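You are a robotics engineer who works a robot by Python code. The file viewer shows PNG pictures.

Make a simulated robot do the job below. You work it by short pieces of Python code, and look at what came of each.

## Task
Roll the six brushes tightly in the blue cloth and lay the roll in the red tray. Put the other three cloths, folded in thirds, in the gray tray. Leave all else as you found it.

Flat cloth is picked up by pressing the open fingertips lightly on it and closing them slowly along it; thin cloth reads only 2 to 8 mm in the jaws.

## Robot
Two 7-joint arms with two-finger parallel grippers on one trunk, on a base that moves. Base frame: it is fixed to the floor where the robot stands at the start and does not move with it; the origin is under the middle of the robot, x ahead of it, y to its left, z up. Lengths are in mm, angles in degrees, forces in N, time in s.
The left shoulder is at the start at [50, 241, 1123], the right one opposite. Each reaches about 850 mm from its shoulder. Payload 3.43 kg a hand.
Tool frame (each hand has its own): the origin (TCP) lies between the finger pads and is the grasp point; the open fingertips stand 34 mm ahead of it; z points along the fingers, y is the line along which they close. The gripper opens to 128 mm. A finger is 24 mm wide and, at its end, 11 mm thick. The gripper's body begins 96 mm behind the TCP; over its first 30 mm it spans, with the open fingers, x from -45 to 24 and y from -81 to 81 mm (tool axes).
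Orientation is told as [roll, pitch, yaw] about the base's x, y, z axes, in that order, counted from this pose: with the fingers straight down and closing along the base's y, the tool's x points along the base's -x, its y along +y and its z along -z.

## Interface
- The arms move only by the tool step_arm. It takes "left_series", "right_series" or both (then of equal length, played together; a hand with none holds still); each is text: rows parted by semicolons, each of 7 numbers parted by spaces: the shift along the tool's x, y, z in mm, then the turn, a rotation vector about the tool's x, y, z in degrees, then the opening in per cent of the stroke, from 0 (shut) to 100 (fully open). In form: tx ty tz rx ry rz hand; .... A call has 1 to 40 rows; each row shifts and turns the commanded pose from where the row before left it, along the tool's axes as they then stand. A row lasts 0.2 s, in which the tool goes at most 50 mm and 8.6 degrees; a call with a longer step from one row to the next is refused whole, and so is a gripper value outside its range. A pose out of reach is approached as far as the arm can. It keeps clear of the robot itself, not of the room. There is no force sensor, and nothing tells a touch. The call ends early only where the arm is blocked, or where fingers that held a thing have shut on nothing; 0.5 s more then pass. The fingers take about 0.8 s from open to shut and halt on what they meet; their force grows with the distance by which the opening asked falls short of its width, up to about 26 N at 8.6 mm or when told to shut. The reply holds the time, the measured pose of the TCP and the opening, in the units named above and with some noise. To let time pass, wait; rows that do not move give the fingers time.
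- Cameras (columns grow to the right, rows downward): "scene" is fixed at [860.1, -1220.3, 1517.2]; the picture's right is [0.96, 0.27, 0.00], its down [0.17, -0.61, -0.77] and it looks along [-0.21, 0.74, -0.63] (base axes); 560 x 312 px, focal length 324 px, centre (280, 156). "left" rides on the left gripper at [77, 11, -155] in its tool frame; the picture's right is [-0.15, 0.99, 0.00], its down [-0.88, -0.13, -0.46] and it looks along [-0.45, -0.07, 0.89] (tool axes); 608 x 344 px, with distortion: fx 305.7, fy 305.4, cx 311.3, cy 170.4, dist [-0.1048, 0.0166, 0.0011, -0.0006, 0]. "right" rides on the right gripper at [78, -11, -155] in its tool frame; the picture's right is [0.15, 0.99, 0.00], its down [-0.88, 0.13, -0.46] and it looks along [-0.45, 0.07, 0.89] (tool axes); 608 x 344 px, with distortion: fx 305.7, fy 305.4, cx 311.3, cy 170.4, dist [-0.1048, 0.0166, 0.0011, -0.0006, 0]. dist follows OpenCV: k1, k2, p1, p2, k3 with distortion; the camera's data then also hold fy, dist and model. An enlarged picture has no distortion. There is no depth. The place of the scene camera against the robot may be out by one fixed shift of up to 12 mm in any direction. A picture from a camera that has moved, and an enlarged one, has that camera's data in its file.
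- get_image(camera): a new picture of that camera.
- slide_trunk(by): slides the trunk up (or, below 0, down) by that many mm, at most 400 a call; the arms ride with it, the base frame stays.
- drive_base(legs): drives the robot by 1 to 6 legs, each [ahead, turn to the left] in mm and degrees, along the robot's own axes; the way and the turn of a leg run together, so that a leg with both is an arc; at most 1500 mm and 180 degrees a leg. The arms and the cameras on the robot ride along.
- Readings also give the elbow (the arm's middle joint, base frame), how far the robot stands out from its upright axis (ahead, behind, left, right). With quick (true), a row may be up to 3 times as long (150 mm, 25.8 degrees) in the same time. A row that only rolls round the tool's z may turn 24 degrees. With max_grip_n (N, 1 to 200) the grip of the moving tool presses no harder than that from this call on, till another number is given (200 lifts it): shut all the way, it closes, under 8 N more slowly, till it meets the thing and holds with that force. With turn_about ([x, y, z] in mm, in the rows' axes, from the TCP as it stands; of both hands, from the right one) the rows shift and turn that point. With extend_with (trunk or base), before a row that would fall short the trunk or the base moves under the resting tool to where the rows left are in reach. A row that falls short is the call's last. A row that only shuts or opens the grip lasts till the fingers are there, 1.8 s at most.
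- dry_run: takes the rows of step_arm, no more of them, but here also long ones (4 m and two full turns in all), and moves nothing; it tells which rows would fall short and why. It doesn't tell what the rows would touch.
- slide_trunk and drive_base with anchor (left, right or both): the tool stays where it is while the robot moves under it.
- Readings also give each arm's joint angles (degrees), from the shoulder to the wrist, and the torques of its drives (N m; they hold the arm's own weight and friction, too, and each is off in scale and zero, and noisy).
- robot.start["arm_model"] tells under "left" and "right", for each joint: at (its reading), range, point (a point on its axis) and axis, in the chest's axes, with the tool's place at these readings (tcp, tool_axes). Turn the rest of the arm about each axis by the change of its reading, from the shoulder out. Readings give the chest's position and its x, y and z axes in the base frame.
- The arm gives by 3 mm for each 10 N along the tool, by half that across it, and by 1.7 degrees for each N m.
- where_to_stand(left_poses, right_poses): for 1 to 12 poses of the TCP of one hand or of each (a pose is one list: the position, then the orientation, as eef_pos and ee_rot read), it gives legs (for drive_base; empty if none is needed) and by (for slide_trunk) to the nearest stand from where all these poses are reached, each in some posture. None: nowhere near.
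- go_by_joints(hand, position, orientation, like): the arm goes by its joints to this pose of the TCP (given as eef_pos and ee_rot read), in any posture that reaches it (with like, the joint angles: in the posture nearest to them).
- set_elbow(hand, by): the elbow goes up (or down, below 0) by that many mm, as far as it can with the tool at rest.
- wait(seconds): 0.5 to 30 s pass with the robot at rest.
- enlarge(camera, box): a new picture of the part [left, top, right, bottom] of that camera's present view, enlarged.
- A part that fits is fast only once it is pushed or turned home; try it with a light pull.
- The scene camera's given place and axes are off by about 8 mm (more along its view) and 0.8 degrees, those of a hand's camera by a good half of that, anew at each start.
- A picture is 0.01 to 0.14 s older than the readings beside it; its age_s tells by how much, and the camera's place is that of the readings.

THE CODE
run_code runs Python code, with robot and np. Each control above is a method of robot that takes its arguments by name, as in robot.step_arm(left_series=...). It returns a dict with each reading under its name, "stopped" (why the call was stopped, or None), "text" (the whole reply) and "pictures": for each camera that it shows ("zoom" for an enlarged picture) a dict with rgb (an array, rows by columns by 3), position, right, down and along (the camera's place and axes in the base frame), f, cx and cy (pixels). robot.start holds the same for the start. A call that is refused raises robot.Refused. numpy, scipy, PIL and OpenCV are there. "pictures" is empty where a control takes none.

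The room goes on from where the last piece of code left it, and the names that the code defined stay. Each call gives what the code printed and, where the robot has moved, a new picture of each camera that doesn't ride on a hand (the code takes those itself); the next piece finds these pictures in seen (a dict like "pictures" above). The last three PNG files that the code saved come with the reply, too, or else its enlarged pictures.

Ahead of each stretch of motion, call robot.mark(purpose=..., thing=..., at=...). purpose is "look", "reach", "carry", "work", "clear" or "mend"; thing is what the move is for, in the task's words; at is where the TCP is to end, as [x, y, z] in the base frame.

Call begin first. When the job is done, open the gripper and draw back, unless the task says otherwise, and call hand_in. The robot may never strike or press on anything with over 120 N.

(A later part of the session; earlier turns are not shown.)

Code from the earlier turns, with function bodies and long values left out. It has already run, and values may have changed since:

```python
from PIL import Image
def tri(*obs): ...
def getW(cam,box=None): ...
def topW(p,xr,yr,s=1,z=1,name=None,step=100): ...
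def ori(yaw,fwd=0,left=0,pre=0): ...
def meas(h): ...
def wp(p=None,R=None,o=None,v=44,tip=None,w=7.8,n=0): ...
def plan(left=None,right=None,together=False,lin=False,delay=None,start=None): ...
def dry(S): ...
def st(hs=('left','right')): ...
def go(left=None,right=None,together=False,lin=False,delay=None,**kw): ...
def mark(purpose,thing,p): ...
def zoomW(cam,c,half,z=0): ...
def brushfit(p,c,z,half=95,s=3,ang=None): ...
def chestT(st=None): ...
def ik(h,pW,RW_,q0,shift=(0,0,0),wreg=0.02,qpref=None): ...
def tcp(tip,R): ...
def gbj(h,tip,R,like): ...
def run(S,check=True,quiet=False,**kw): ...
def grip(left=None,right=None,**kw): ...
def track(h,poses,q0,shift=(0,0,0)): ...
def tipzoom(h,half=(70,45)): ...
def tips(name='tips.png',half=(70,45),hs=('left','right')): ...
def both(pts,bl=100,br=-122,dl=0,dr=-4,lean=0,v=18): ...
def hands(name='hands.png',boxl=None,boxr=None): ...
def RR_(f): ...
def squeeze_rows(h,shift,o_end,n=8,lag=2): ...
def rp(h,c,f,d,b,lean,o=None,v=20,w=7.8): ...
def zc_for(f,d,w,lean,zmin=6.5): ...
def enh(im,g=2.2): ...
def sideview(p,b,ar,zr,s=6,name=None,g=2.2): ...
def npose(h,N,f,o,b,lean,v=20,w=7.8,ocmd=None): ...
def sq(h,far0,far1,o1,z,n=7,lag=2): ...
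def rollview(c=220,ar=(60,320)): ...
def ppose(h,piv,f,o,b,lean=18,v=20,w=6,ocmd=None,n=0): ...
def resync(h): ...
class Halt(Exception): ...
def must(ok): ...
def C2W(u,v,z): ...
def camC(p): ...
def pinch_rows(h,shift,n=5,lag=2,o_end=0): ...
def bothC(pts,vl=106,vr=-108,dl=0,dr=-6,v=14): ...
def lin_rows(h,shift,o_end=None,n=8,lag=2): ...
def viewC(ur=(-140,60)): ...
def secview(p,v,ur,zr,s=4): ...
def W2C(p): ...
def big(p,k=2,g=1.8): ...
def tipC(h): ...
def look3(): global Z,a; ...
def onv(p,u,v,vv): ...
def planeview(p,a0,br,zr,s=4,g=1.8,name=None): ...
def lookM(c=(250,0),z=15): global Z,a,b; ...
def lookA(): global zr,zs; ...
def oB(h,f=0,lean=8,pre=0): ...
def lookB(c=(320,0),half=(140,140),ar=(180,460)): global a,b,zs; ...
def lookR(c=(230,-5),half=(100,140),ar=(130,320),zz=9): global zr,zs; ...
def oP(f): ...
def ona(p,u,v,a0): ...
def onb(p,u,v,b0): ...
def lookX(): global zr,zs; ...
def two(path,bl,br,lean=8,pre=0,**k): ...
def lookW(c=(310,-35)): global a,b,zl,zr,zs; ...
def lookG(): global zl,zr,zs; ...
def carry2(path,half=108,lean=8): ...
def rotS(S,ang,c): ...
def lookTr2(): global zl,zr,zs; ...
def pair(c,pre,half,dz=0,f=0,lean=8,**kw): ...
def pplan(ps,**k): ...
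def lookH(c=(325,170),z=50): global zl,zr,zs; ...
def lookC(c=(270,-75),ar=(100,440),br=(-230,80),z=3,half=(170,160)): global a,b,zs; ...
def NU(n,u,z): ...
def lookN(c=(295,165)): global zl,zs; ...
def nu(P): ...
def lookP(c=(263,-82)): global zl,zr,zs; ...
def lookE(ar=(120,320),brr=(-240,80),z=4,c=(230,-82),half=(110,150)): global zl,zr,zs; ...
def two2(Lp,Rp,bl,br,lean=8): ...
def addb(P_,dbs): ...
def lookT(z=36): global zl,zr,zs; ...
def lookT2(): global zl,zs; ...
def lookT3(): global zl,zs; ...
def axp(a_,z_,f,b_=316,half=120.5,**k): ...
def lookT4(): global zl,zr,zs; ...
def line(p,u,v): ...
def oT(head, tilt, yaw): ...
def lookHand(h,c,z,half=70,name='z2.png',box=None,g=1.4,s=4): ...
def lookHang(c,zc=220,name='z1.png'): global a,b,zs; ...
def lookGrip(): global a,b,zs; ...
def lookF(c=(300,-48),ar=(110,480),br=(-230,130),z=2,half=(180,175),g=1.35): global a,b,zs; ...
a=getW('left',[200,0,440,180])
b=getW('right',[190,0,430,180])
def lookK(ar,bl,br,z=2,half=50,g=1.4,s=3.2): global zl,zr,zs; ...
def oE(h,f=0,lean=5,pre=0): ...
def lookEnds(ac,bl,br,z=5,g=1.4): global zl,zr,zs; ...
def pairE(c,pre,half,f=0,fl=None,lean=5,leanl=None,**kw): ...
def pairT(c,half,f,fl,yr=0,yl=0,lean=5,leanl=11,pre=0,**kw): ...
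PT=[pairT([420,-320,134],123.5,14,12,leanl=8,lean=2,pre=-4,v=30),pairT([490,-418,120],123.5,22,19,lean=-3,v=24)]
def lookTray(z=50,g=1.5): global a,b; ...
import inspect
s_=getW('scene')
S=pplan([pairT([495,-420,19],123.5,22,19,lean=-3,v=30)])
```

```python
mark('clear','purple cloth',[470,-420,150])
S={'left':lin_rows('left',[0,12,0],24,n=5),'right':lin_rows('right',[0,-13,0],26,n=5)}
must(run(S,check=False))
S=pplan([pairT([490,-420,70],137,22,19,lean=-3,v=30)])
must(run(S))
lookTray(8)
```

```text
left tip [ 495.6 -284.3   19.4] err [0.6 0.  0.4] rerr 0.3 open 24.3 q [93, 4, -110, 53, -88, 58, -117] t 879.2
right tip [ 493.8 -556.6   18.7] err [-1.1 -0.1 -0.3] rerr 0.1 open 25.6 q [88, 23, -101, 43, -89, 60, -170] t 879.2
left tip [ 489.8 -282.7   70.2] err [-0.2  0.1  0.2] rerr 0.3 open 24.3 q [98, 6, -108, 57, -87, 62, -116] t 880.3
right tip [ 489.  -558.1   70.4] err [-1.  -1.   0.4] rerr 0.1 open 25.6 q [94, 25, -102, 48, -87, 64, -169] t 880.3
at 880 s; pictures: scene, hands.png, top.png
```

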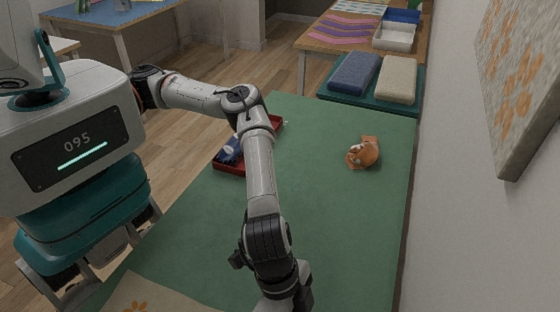

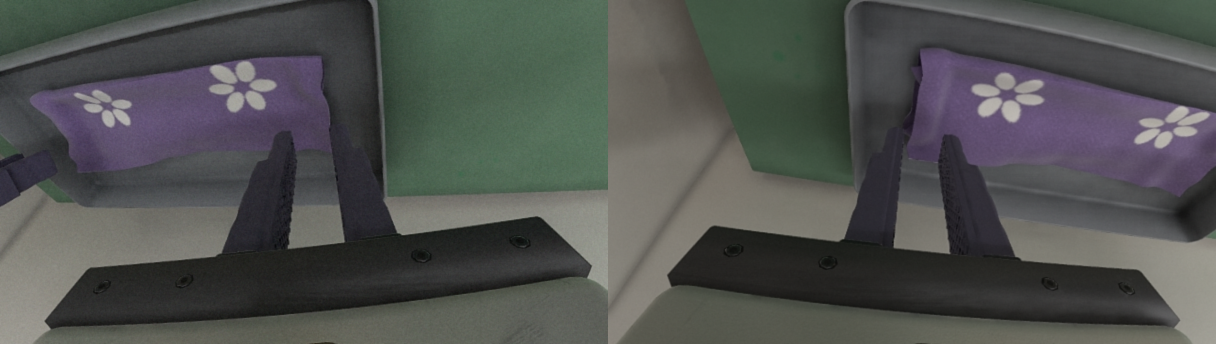

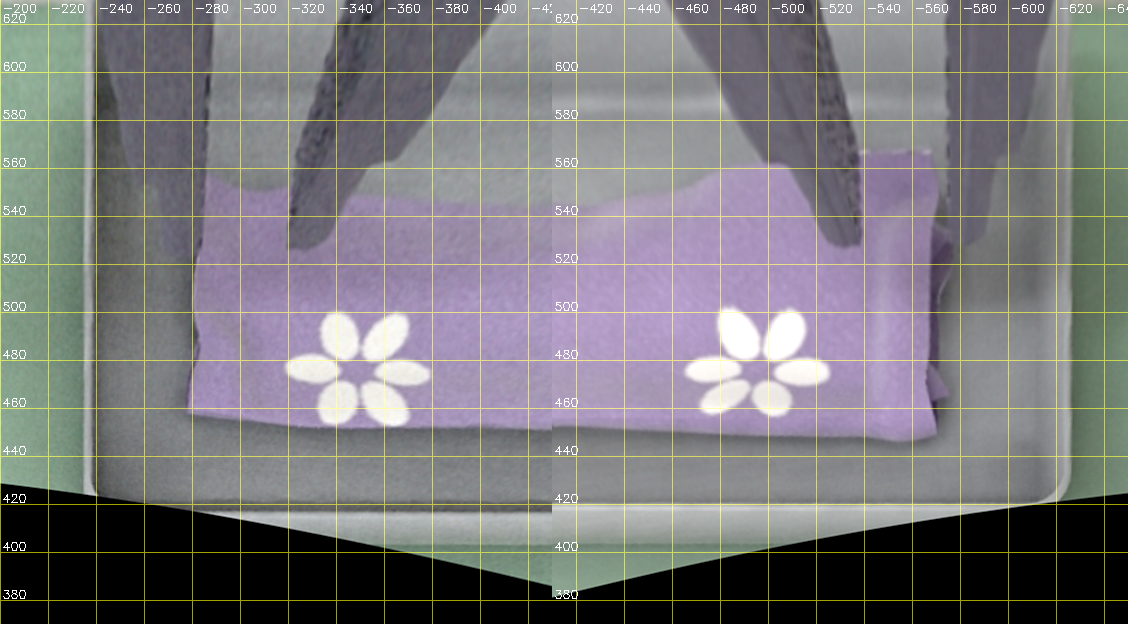

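```python
zl=getW('left',[10,30,360,200]);zr=getW('right',[280,20,608,210])
Image.fromarray(big(zl,2,1.8)).save('z1.png');Image.fromarray(big(zr,2,1.8)).save('z2.png')
zr2=getW('right',[280,30,400,180]);zl2=getW('left',[15,70,125,185]);
A=big(zr2,2,2.0);B=big(zl2,2,2.0);print(A.shape,B.shape)
h=min(A.shape[0],B.shape[0]);Image.fromarray(np.hstack([A[:h],B[:h]])).save('hands.png')
```

```text
(692, 1216, 3) (692, 1216, 3)
at 880 s; pictures: z1.png, z2.png
```

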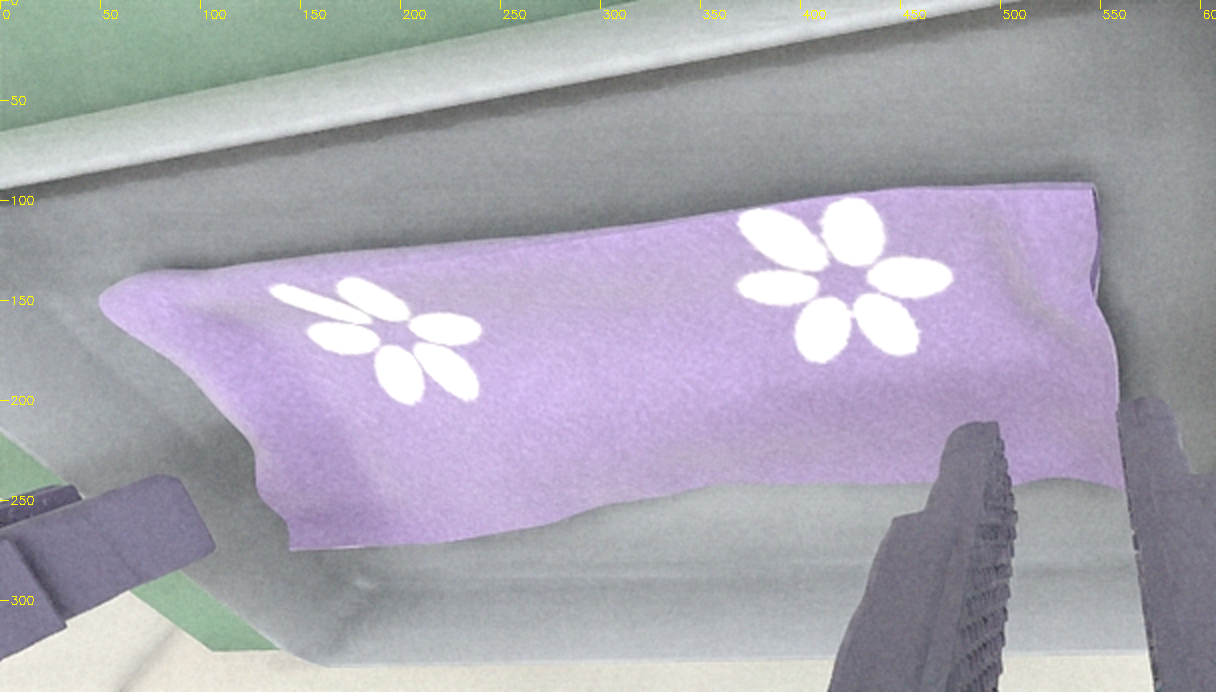

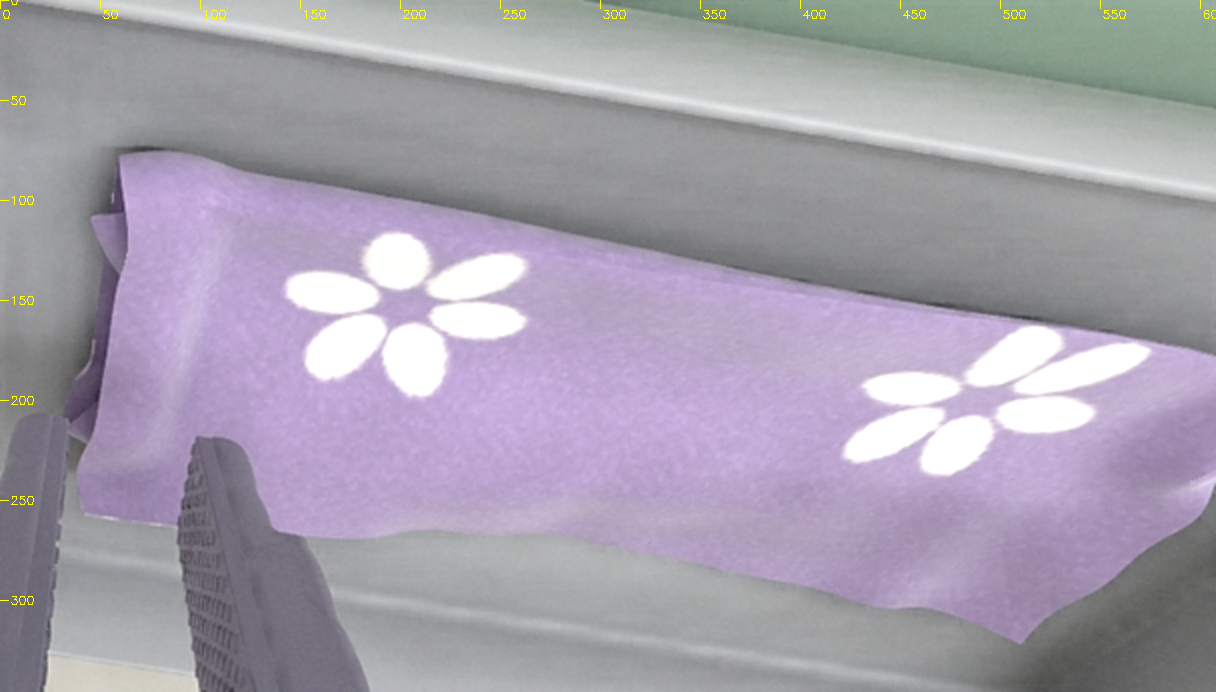

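```python
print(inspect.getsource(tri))
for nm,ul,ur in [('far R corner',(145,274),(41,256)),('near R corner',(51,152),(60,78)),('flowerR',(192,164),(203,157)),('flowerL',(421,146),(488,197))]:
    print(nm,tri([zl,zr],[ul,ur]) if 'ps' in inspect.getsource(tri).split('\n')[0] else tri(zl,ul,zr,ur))
zr2=getW('right',[285,40,365,170]);Image.fromarray(big(zr2,2,2.2)).save('z1.png')
```

```text
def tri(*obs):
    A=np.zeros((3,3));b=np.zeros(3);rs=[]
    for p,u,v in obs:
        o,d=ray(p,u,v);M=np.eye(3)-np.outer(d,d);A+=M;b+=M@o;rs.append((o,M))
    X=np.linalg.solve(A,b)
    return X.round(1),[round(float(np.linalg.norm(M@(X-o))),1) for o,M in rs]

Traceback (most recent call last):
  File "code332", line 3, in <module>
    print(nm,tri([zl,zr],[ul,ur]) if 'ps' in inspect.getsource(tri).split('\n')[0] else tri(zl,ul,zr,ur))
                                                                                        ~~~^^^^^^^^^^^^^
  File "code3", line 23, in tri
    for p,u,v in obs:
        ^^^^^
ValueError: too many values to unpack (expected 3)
at 880 s; pictures: none, as the robot has not moved
```

```python
for nm,ul,ur in [('far R corner',(145,274),(41,256)),('near R corner',(51,152),(60,78)),('flowerR',(192,164),(203,157)),('flowerL',(421,146),(488,197))]:
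    print(nm,tri((zl,*ul),(zr,*ur)))
zr2=getW('right',[285,40,365,170]);Image.fromarray(big(zr2,2,2.2)).save('z1.png')
```

```text
far R corner (array([ 532.8, -566.7,   39.7]), [0.6, 0.6])
near R corner (array([ 446.3, -569.5,   18.9]), [1.9, 1.9])
flowerR (array([ 473.5, -495.3,   11.4]), [2.1, 2.1])
flowerL (array([ 476.5, -349. ,    8.9]), [1.8, 1.8])
at 880 s; pictures: z1.png
```

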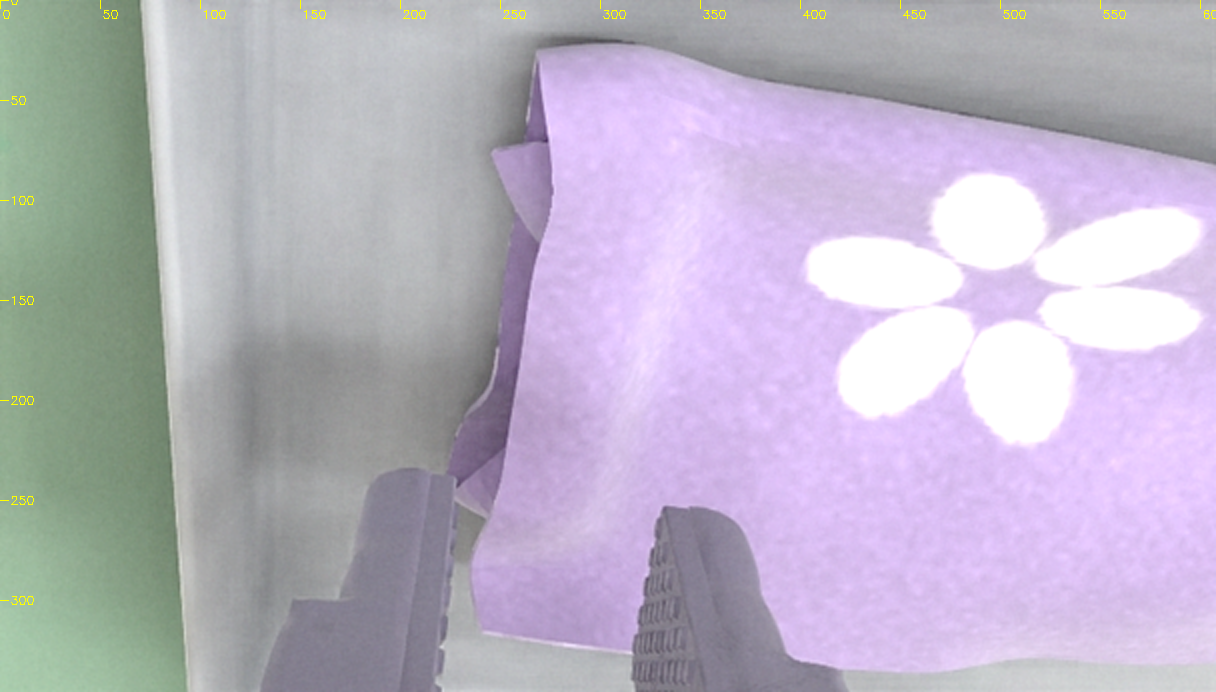

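```python
mark('work','purple cloth, smooth its end flat',[510,-585,52])
Rr=ori(10,fwd=24,left=-5)
S=plan(right=[wp(tip=[505,-512,50],R=Rr,o=0,v=30),wp(tip=[514,-512,24],v=20),wp(tip=[516,-535,18.5],v=14),wp(tip=[516,-584,18],v=14),wp(tip=[508,-584,60],v=30)])
print(dry(S))
must(run(S))
zl=getW('left',[10,30,360,200]);zr=getW('right',[240,20,608,230])
Image.fromarray(big(zl,2,1.8)).save('z1.png');Image.fromarray(big(zr,2,1.8)).save('z2.png')
```

```text
right hand would fall short: row 5, 6, 7, 8, 9 (row 5: joint 7 at its end (1 is at the shoulder); short by 9.0 mm and 0.0 degrees; another posture of the arm reaches the last pose; with extend_with the robot looks for a place from which the rows are in reach)
NOT RUN: right hand would fall short: row 5, 6, 7, 8, 9 (row 5: joint 7 at its end (1 is at the shoulder); short by 9.0 mm and 0.0 degrees; another posture of the arm reaches the last pose; with extend_with the robot looks for a place from which the rows are in reach)
Traceback (most recent call last):
  File "code334", line 5, in <module>
    must(run(S))
    ~~~~^^^^^^^^
  File "code58", line 4, in must
    if not ok: raise Halt('stopped')
               ^^^^^^^^^^^^^^^^^^^^^
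Halt: stopped
at 880 s; pictures: scene
```

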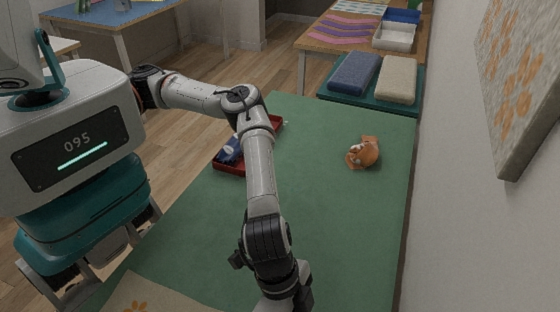

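```python
Rr=ori(-10,fwd=24,left=-5)
S=plan(right=[wp(tip=[505,-512,50],R=Rr,o=0,v=30),wp(tip=[514,-512,24],v=20),wp(tip=[516,-535,18.5],v=14),wp(tip=[516,-584,18],v=14),wp(tip=[508,-584,60],v=30)])
print(dry(S))
must(run(S))
zl=getW('left',[10,30,360,200]);zr=getW('right',[240,20,608,230])
Image.fromarray(big(zl,2,1.8)).save('z1.png');Image.fromarray(big(zr,2,1.8)).save('z2.png')
```

```text
every row is in reach
right tip [ 506.8 -585.1   59.8] err [-1.1 -1.1 -0.1] rerr 0.2 open 0.0 q [92, 22, -101, 38, -88, 61, -164] t 882.8
at 883 s; pictures: scene, z1.png, z2.png
```

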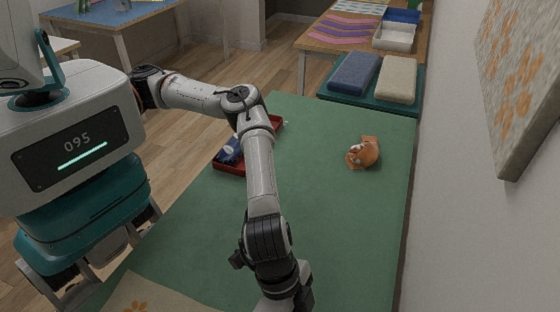

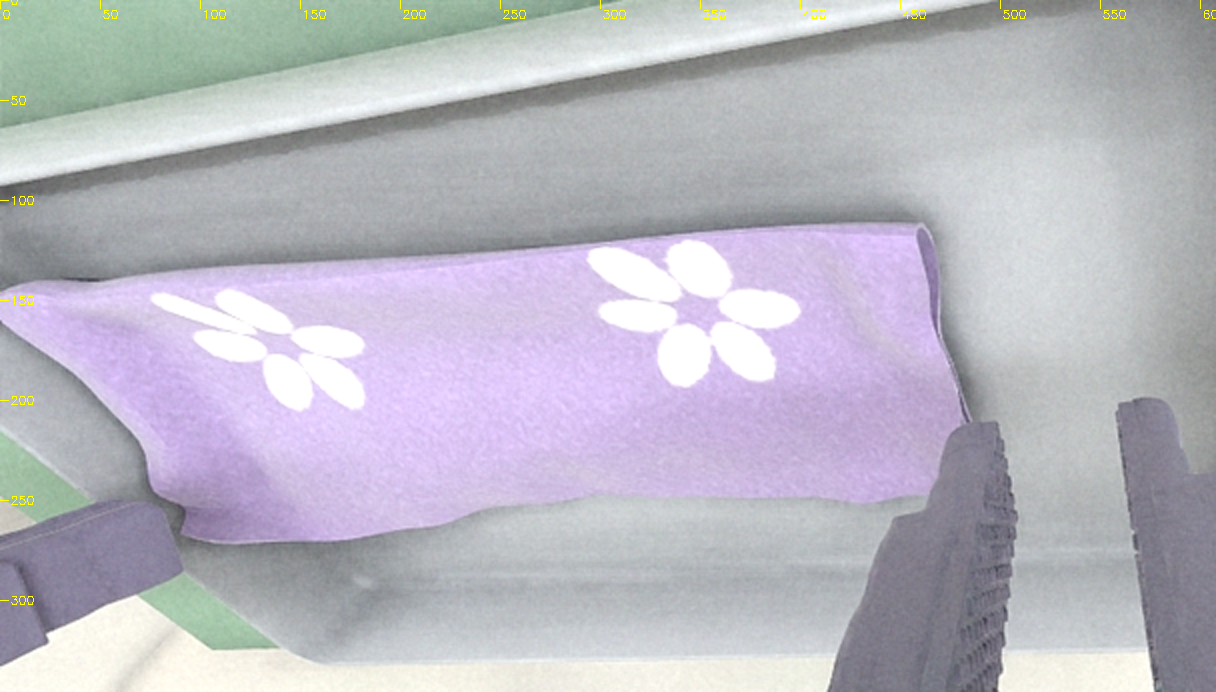

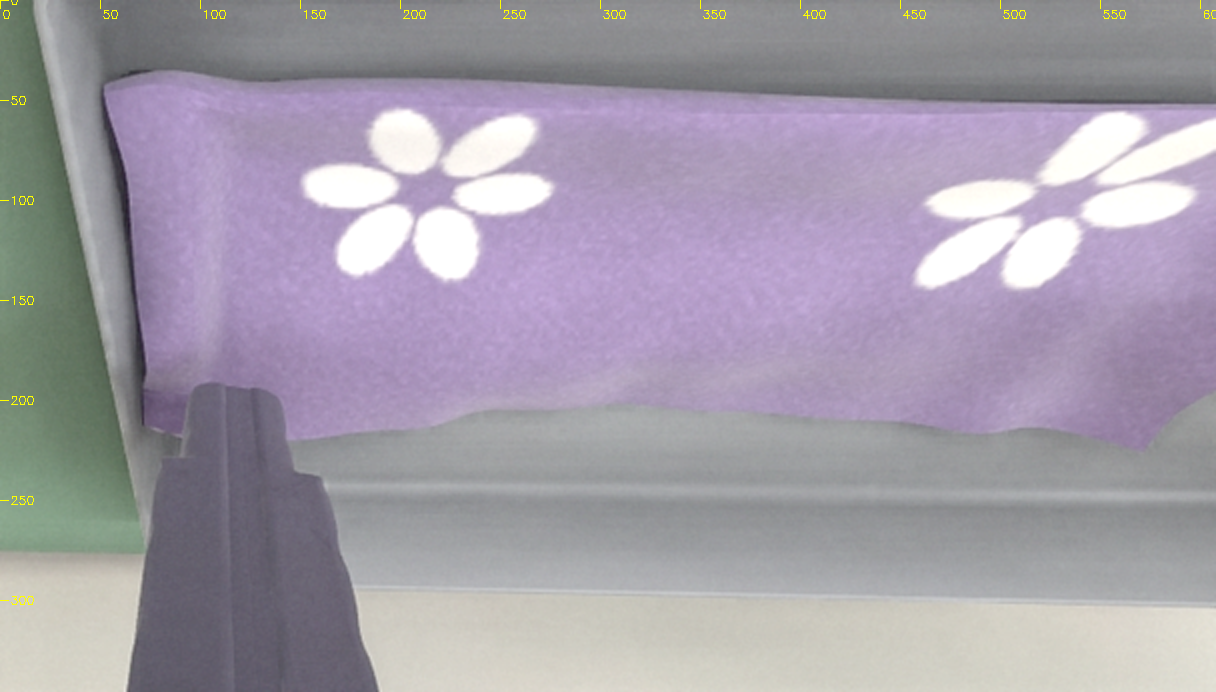

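```python
for nm,ul,ur in [('far R corner',(92,267),(72,213)),('near R corner',(0,148),(52,45)),('flowerR',(136,171),(213,95)),('flowerL',(345,157),(527,104))]:
    print(nm,tri((zl,*ul),(zr,*ur)))
lookTray(10)
zr2=getW('right',[255,35,345,170]);Image.fromarray(big(zr2,2,2.2)).save('z1.png')
```

```text
far R corner (array([ 527. , -610.6,   37. ]), [0.9, 0.9])
near R corner (array([ 444.7, -611.5,   15.5]), [1.0, 1.0])
flowerR (array([ 473.3, -539.1,   10.6]), [0.8, 0.8])
flowerL (array([ 480.3, -395.7,   10.9]), [0.9, 0.9])
at 883 s; pictures: hands.png, top.png, z1.png
```

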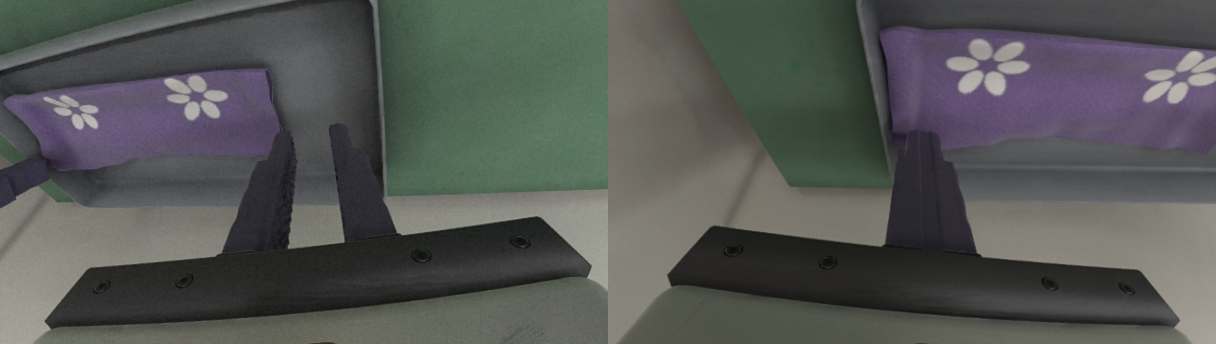

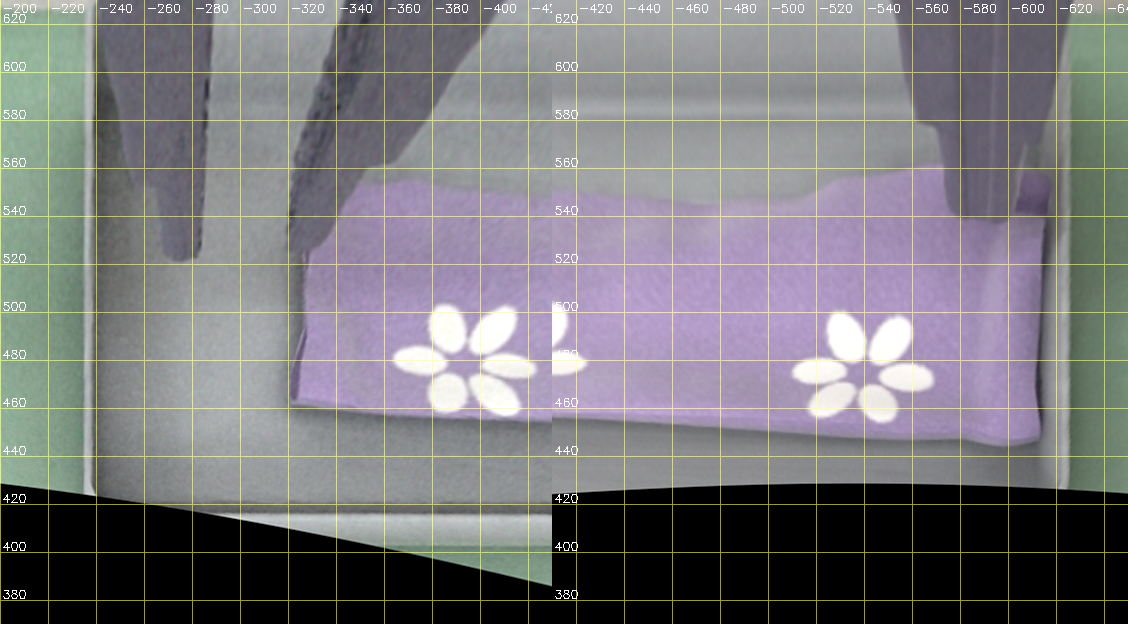

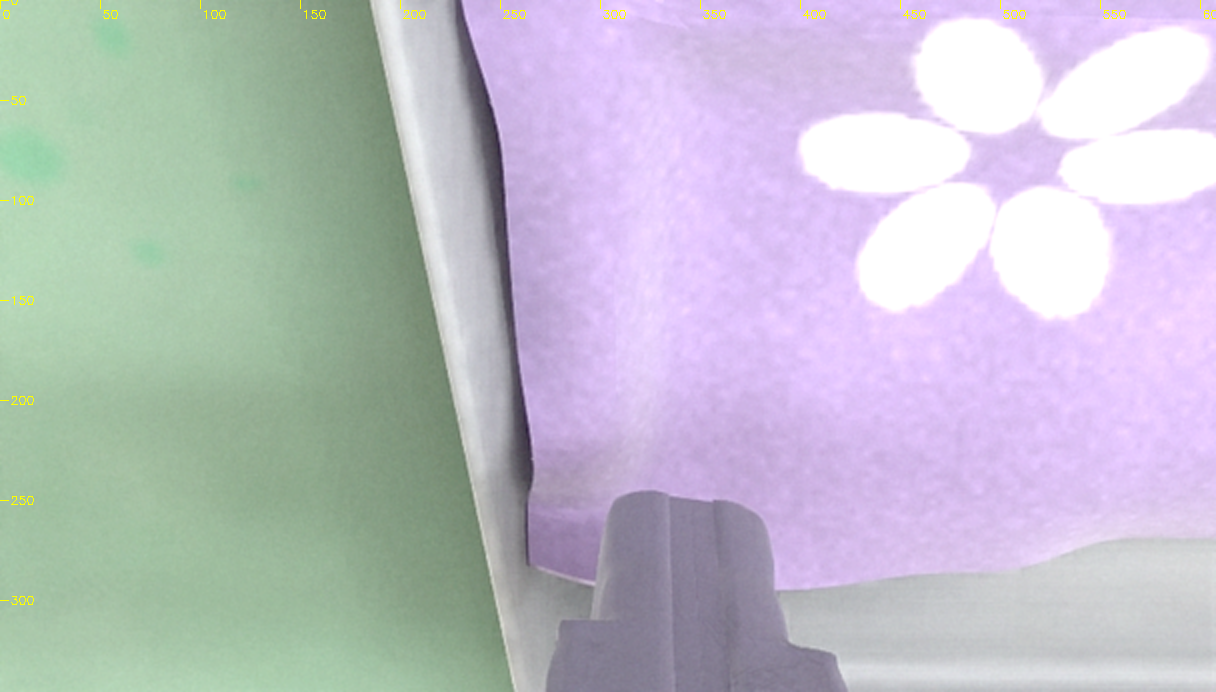

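```python
mark('mend','purple cloth, draw it back to the middle of the gray tray',[495,-345,48])
Rl=ori(0,fwd=19,left=-14)
S=plan(left=[wp(tip=[503,-338,45],R=Rl,o=0,v=30),wp(tip=[506,-346,15.5],v=14)])
print(dry(S))
must(run(S))
zl=getW('left',[60,30,400,200]);Image.fromarray(big(zl,2,1.8)).save('z1.png')
```

```text
every row is in reach
left tip [ 505.5 -345.7   16. ] err [-0.6  0.2  0.5] rerr 0.1 open 0.0 q [87, -10, -105, 29, -85, 58, -129] t 884.3
at 884 s; pictures: scene, z1.png
```

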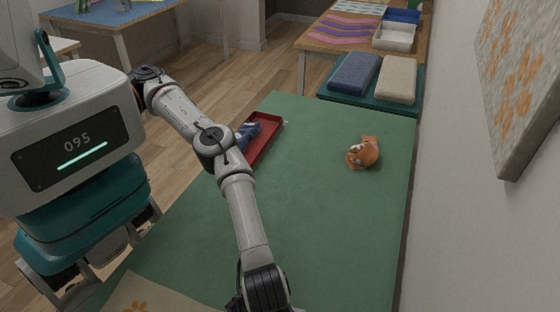

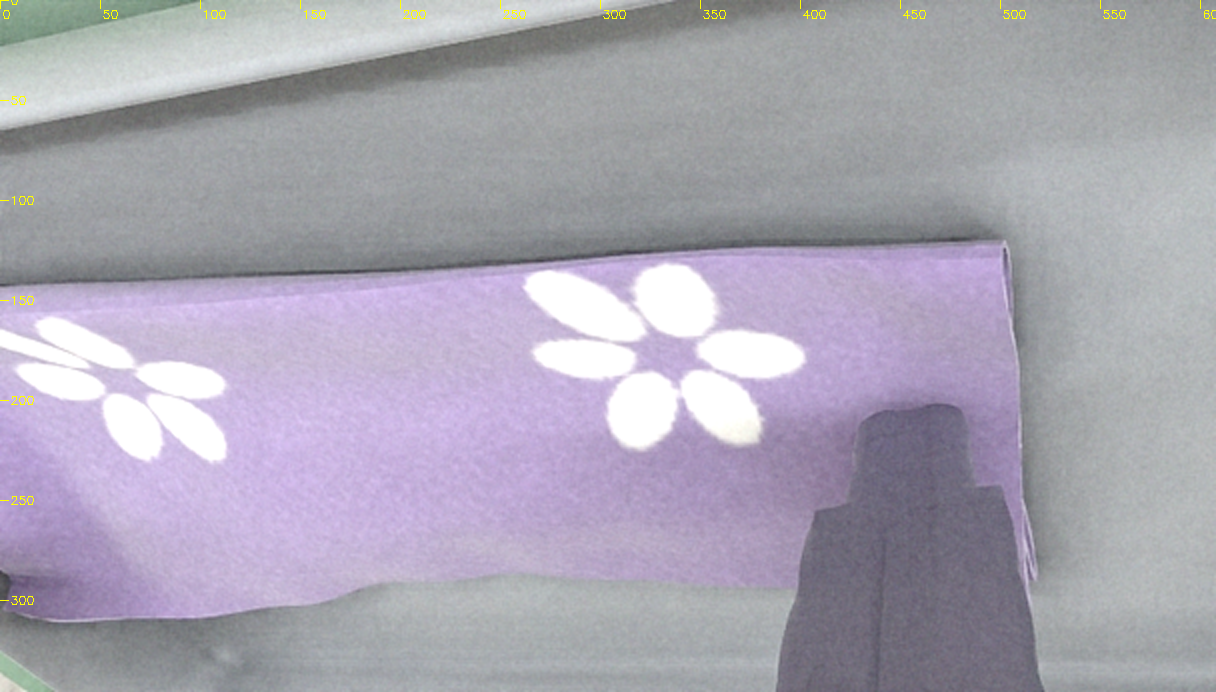

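```python
mark('mend','purple cloth, draw it back to the middle of the gray tray',[495,-291,48])
S=plan(left=[wp(tip=[505,-338,14.5],v=8),wp(tip=[504,-291,14.5],v=12)],lin=True)
must(run(S))
lookTray(10)
zr2=getW('right',[255,20,450,170]);Image.fromarray(big(zr2,2,2.2)).save('z1.png')
```

```text
left tip [ 504.1 -291.3   15.3] err [-0.  -0.3  0.8] rerr 0.2 open 0.0 q [91, 4, -108, 51, -88, 55, -120] t 885.8
at 886 s; pictures: scene, hands.png, top.png, z1.png
```

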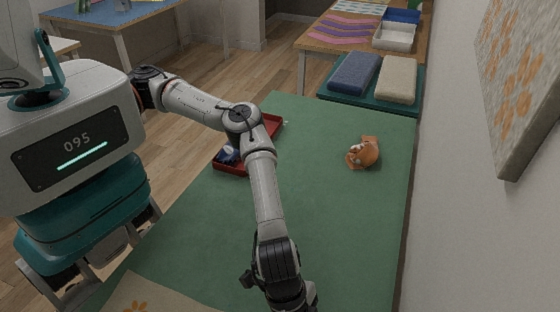

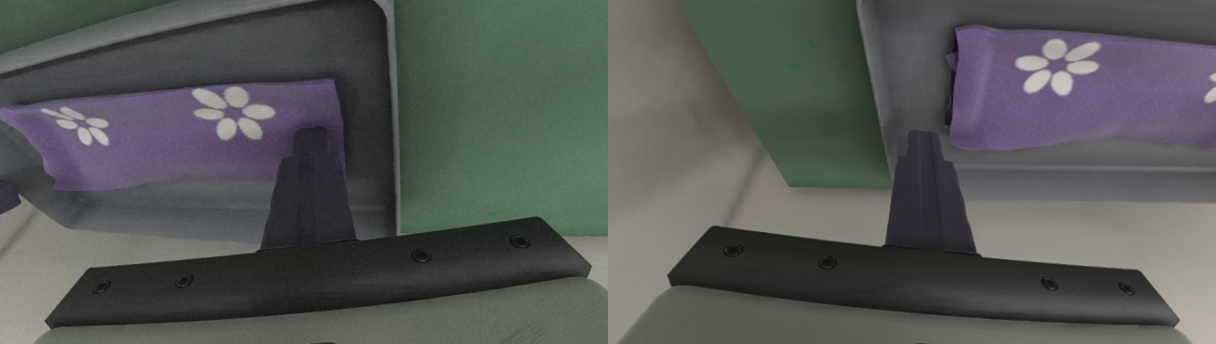

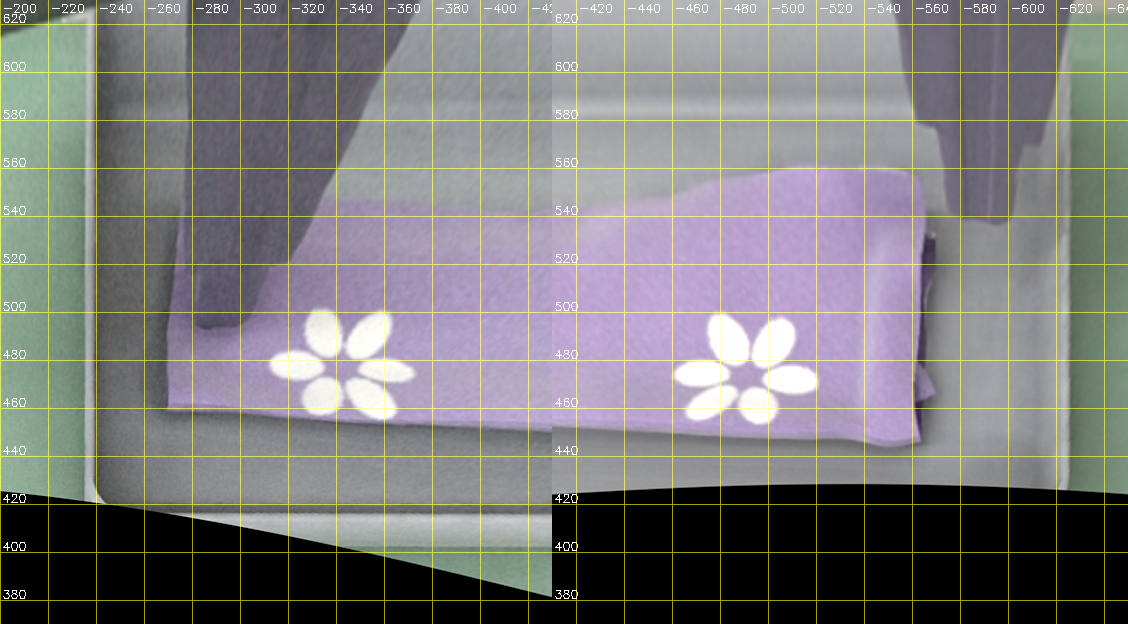

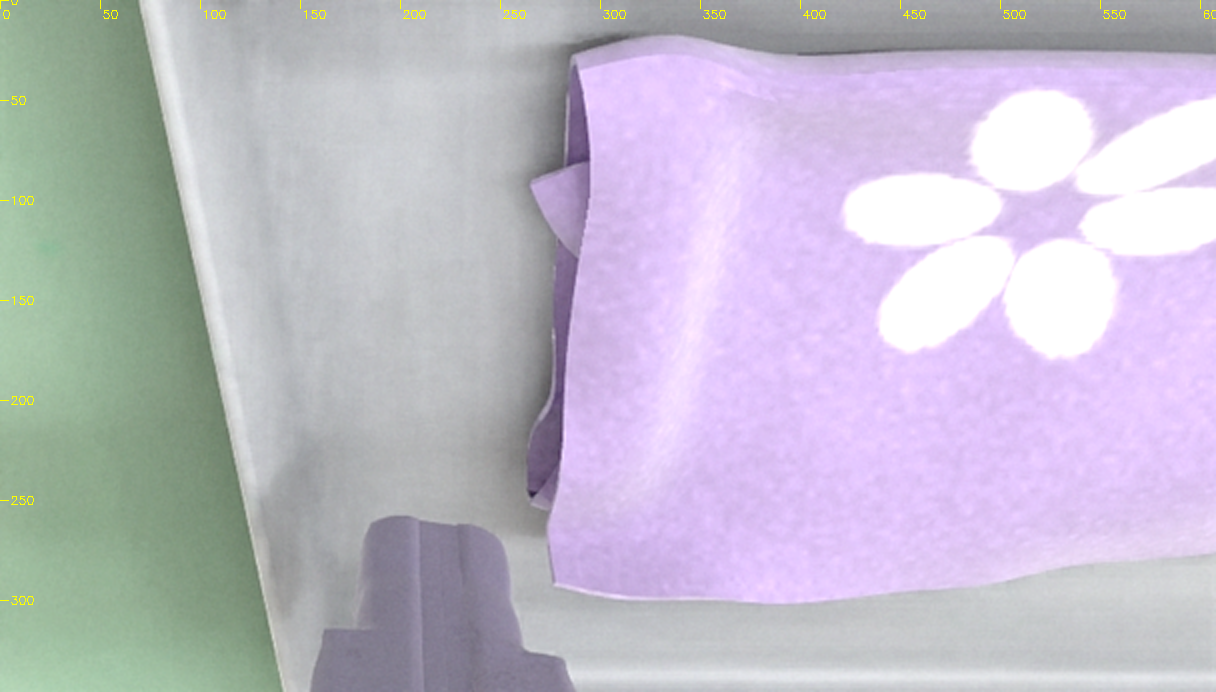

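```python
zr2=getW('right',[315,75,385,155]);Image.fromarray(big(zr2,2,2.4)).save('z1.png')
zr3=getW('right',[315,20,385,100]);Image.fromarray(big(zr3,2,2.4)).save('z2.png')
zl2=getW('left',[0,95,130,200]);Image.fromarray(big(zl2,2,2.2)).save('z3.png')
print(zr2['position'],zl2['position'])
```

```text
[ 354.67713588 -569.33265008  203.2834768 ] [ 371.73285713 -234.45114382  161.93757493]
at 886 s; pictures: z1.png, z2.png, z3.png
```

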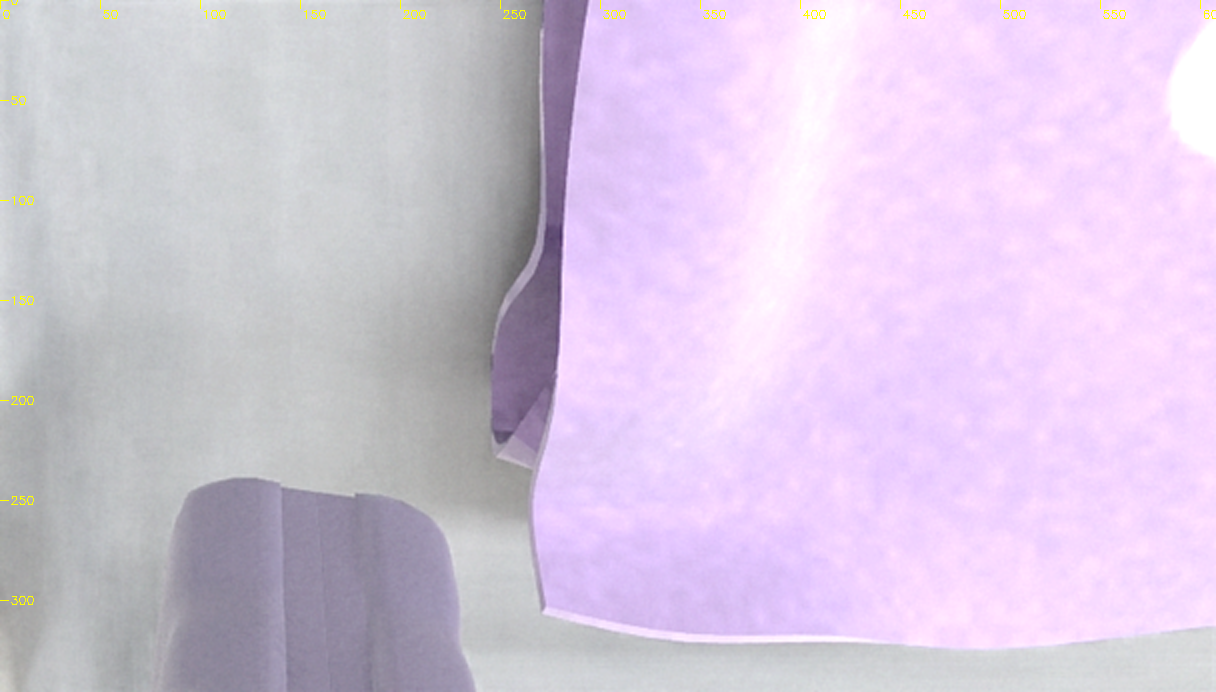

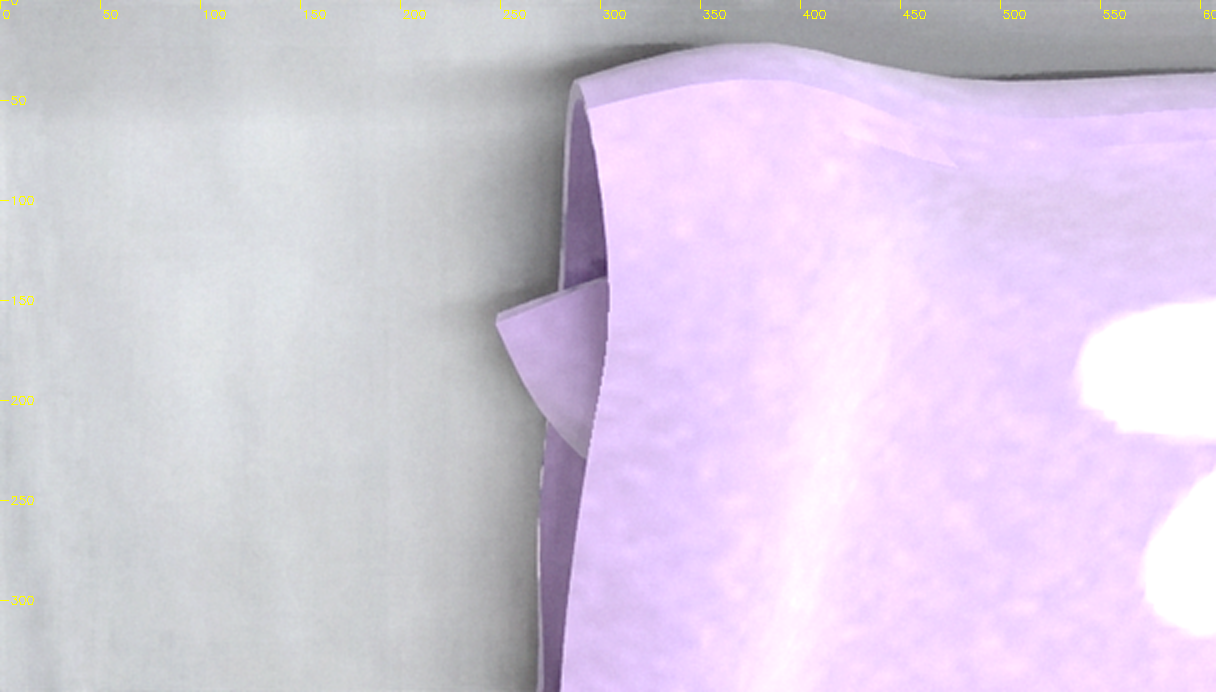

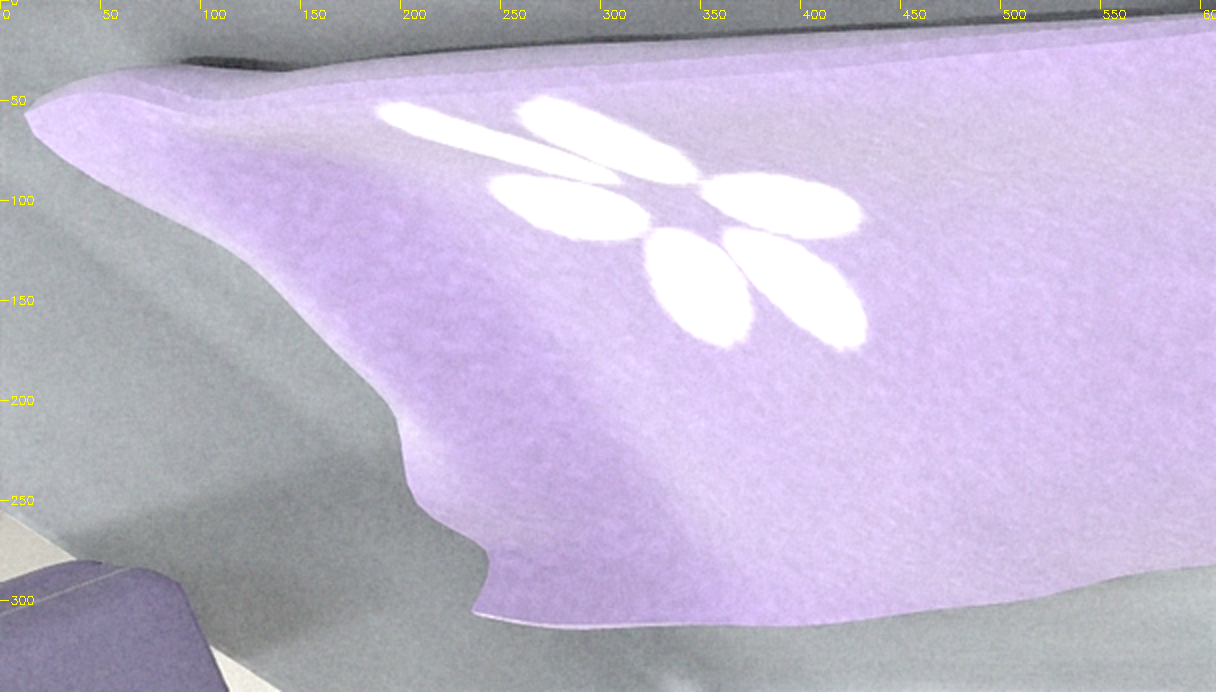

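```python
mark('mend','purple cloth, smooth its end flat',[500,-580,50])
S=plan(left=[wp(tip=[504,-291,12.5],v=3)],right=[wp(tip=[508,-520,52],v=30),wp(tip=[512,-498,24],v=20),wp(tip=[513,-515,17.5],v=10),wp(tip=[513,-584,17],v=9),wp(tip=[506,-586,60],v=30)])
must(run(S))
lookTray(10)
zr2=getW('right',[255,20,450,170]);Image.fromarray(big(zr2,2,2.2)).save('z1.png')
```

```text
left tip [ 503.9 -290.8   15. ] err [-0.2  0.2  2.5] rerr 0.2 open 0.0 q [91, 4, -108, 51, -88, 55, -120] t 890.2
right tip [ 505.5 -585.6   59.3] err [-0.4  0.5 -0.6] rerr 0.2 open 0.0 q [91, 23, -100, 39, -89, 62, -164] t 890.2
at 890 s; pictures: scene, hands.png, top.png, z1.png
```

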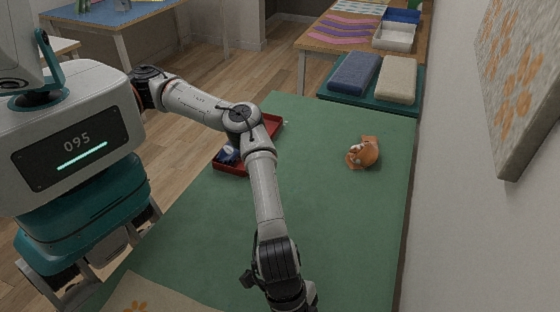

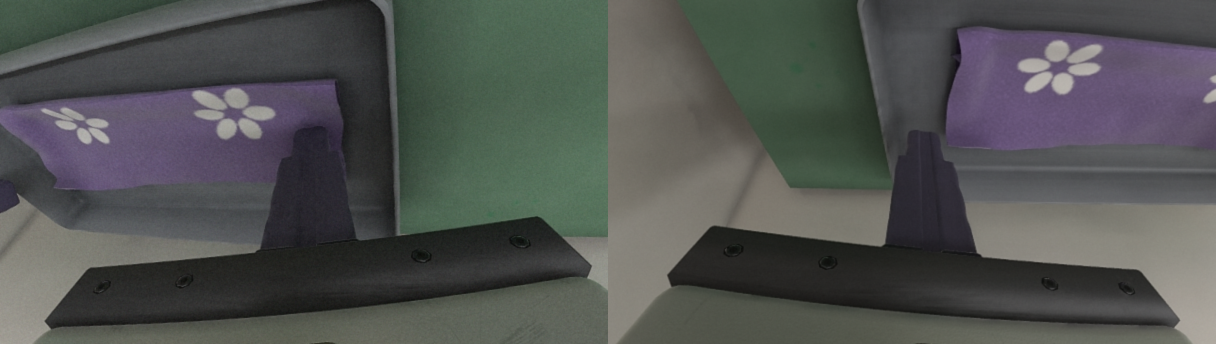

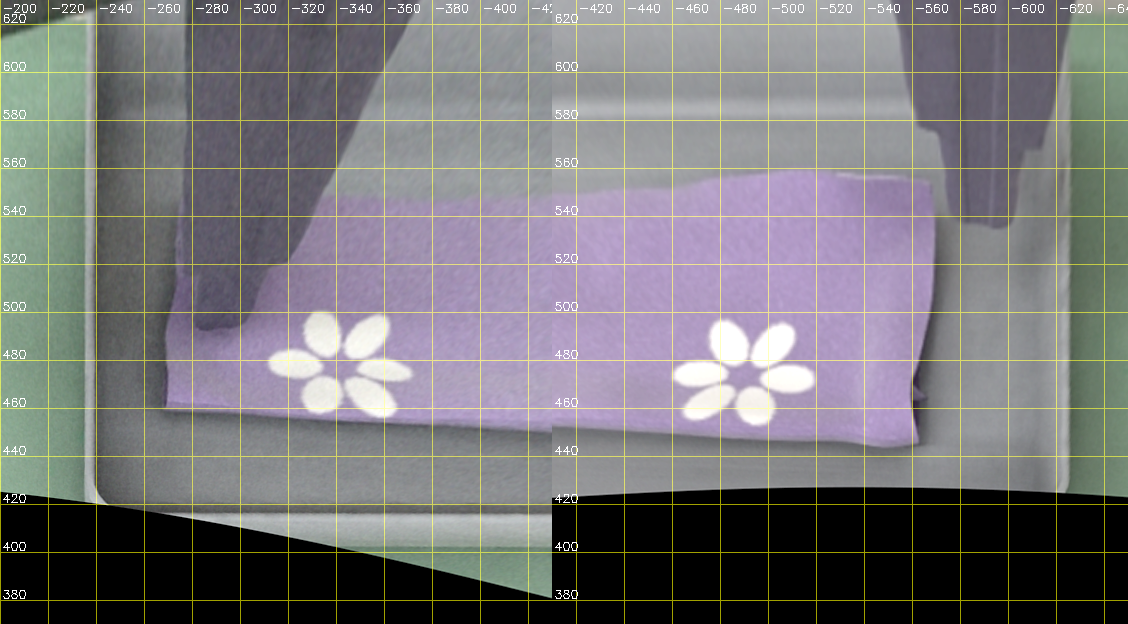

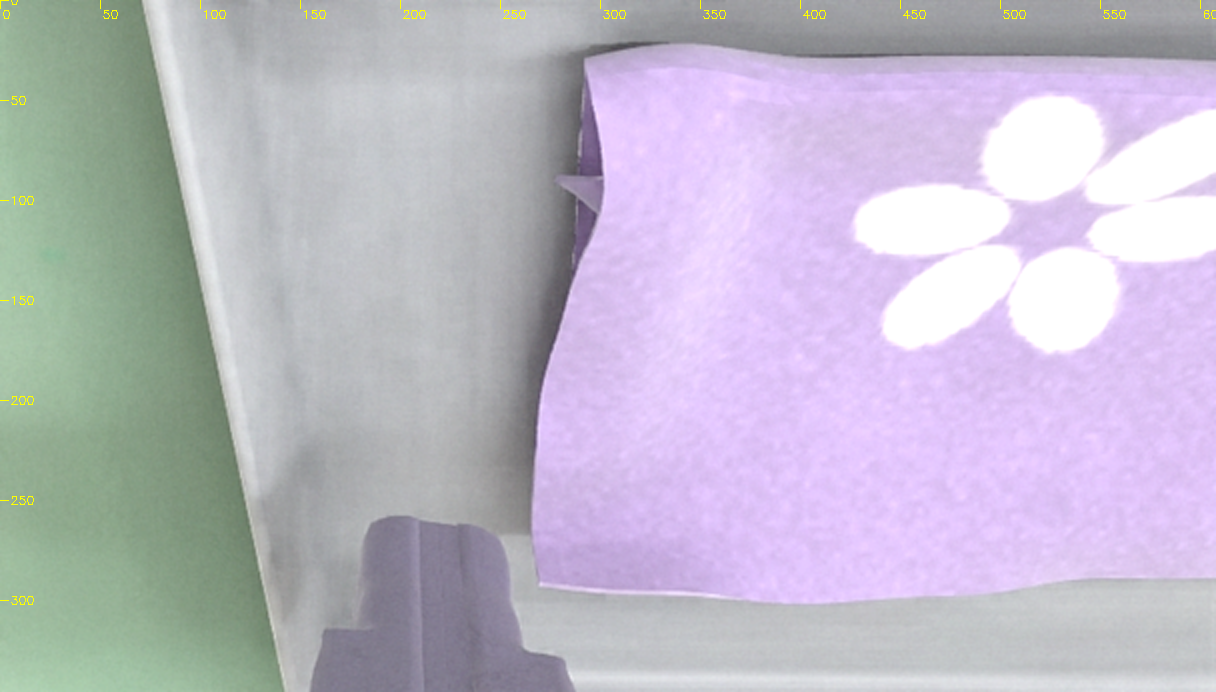

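```python
zl2=getW('left',[0,95,130,200]);Image.fromarray(big(zl2,2,2.2)).save('z2.png')
```

```text
at 890 s; pictures: z2.png
```

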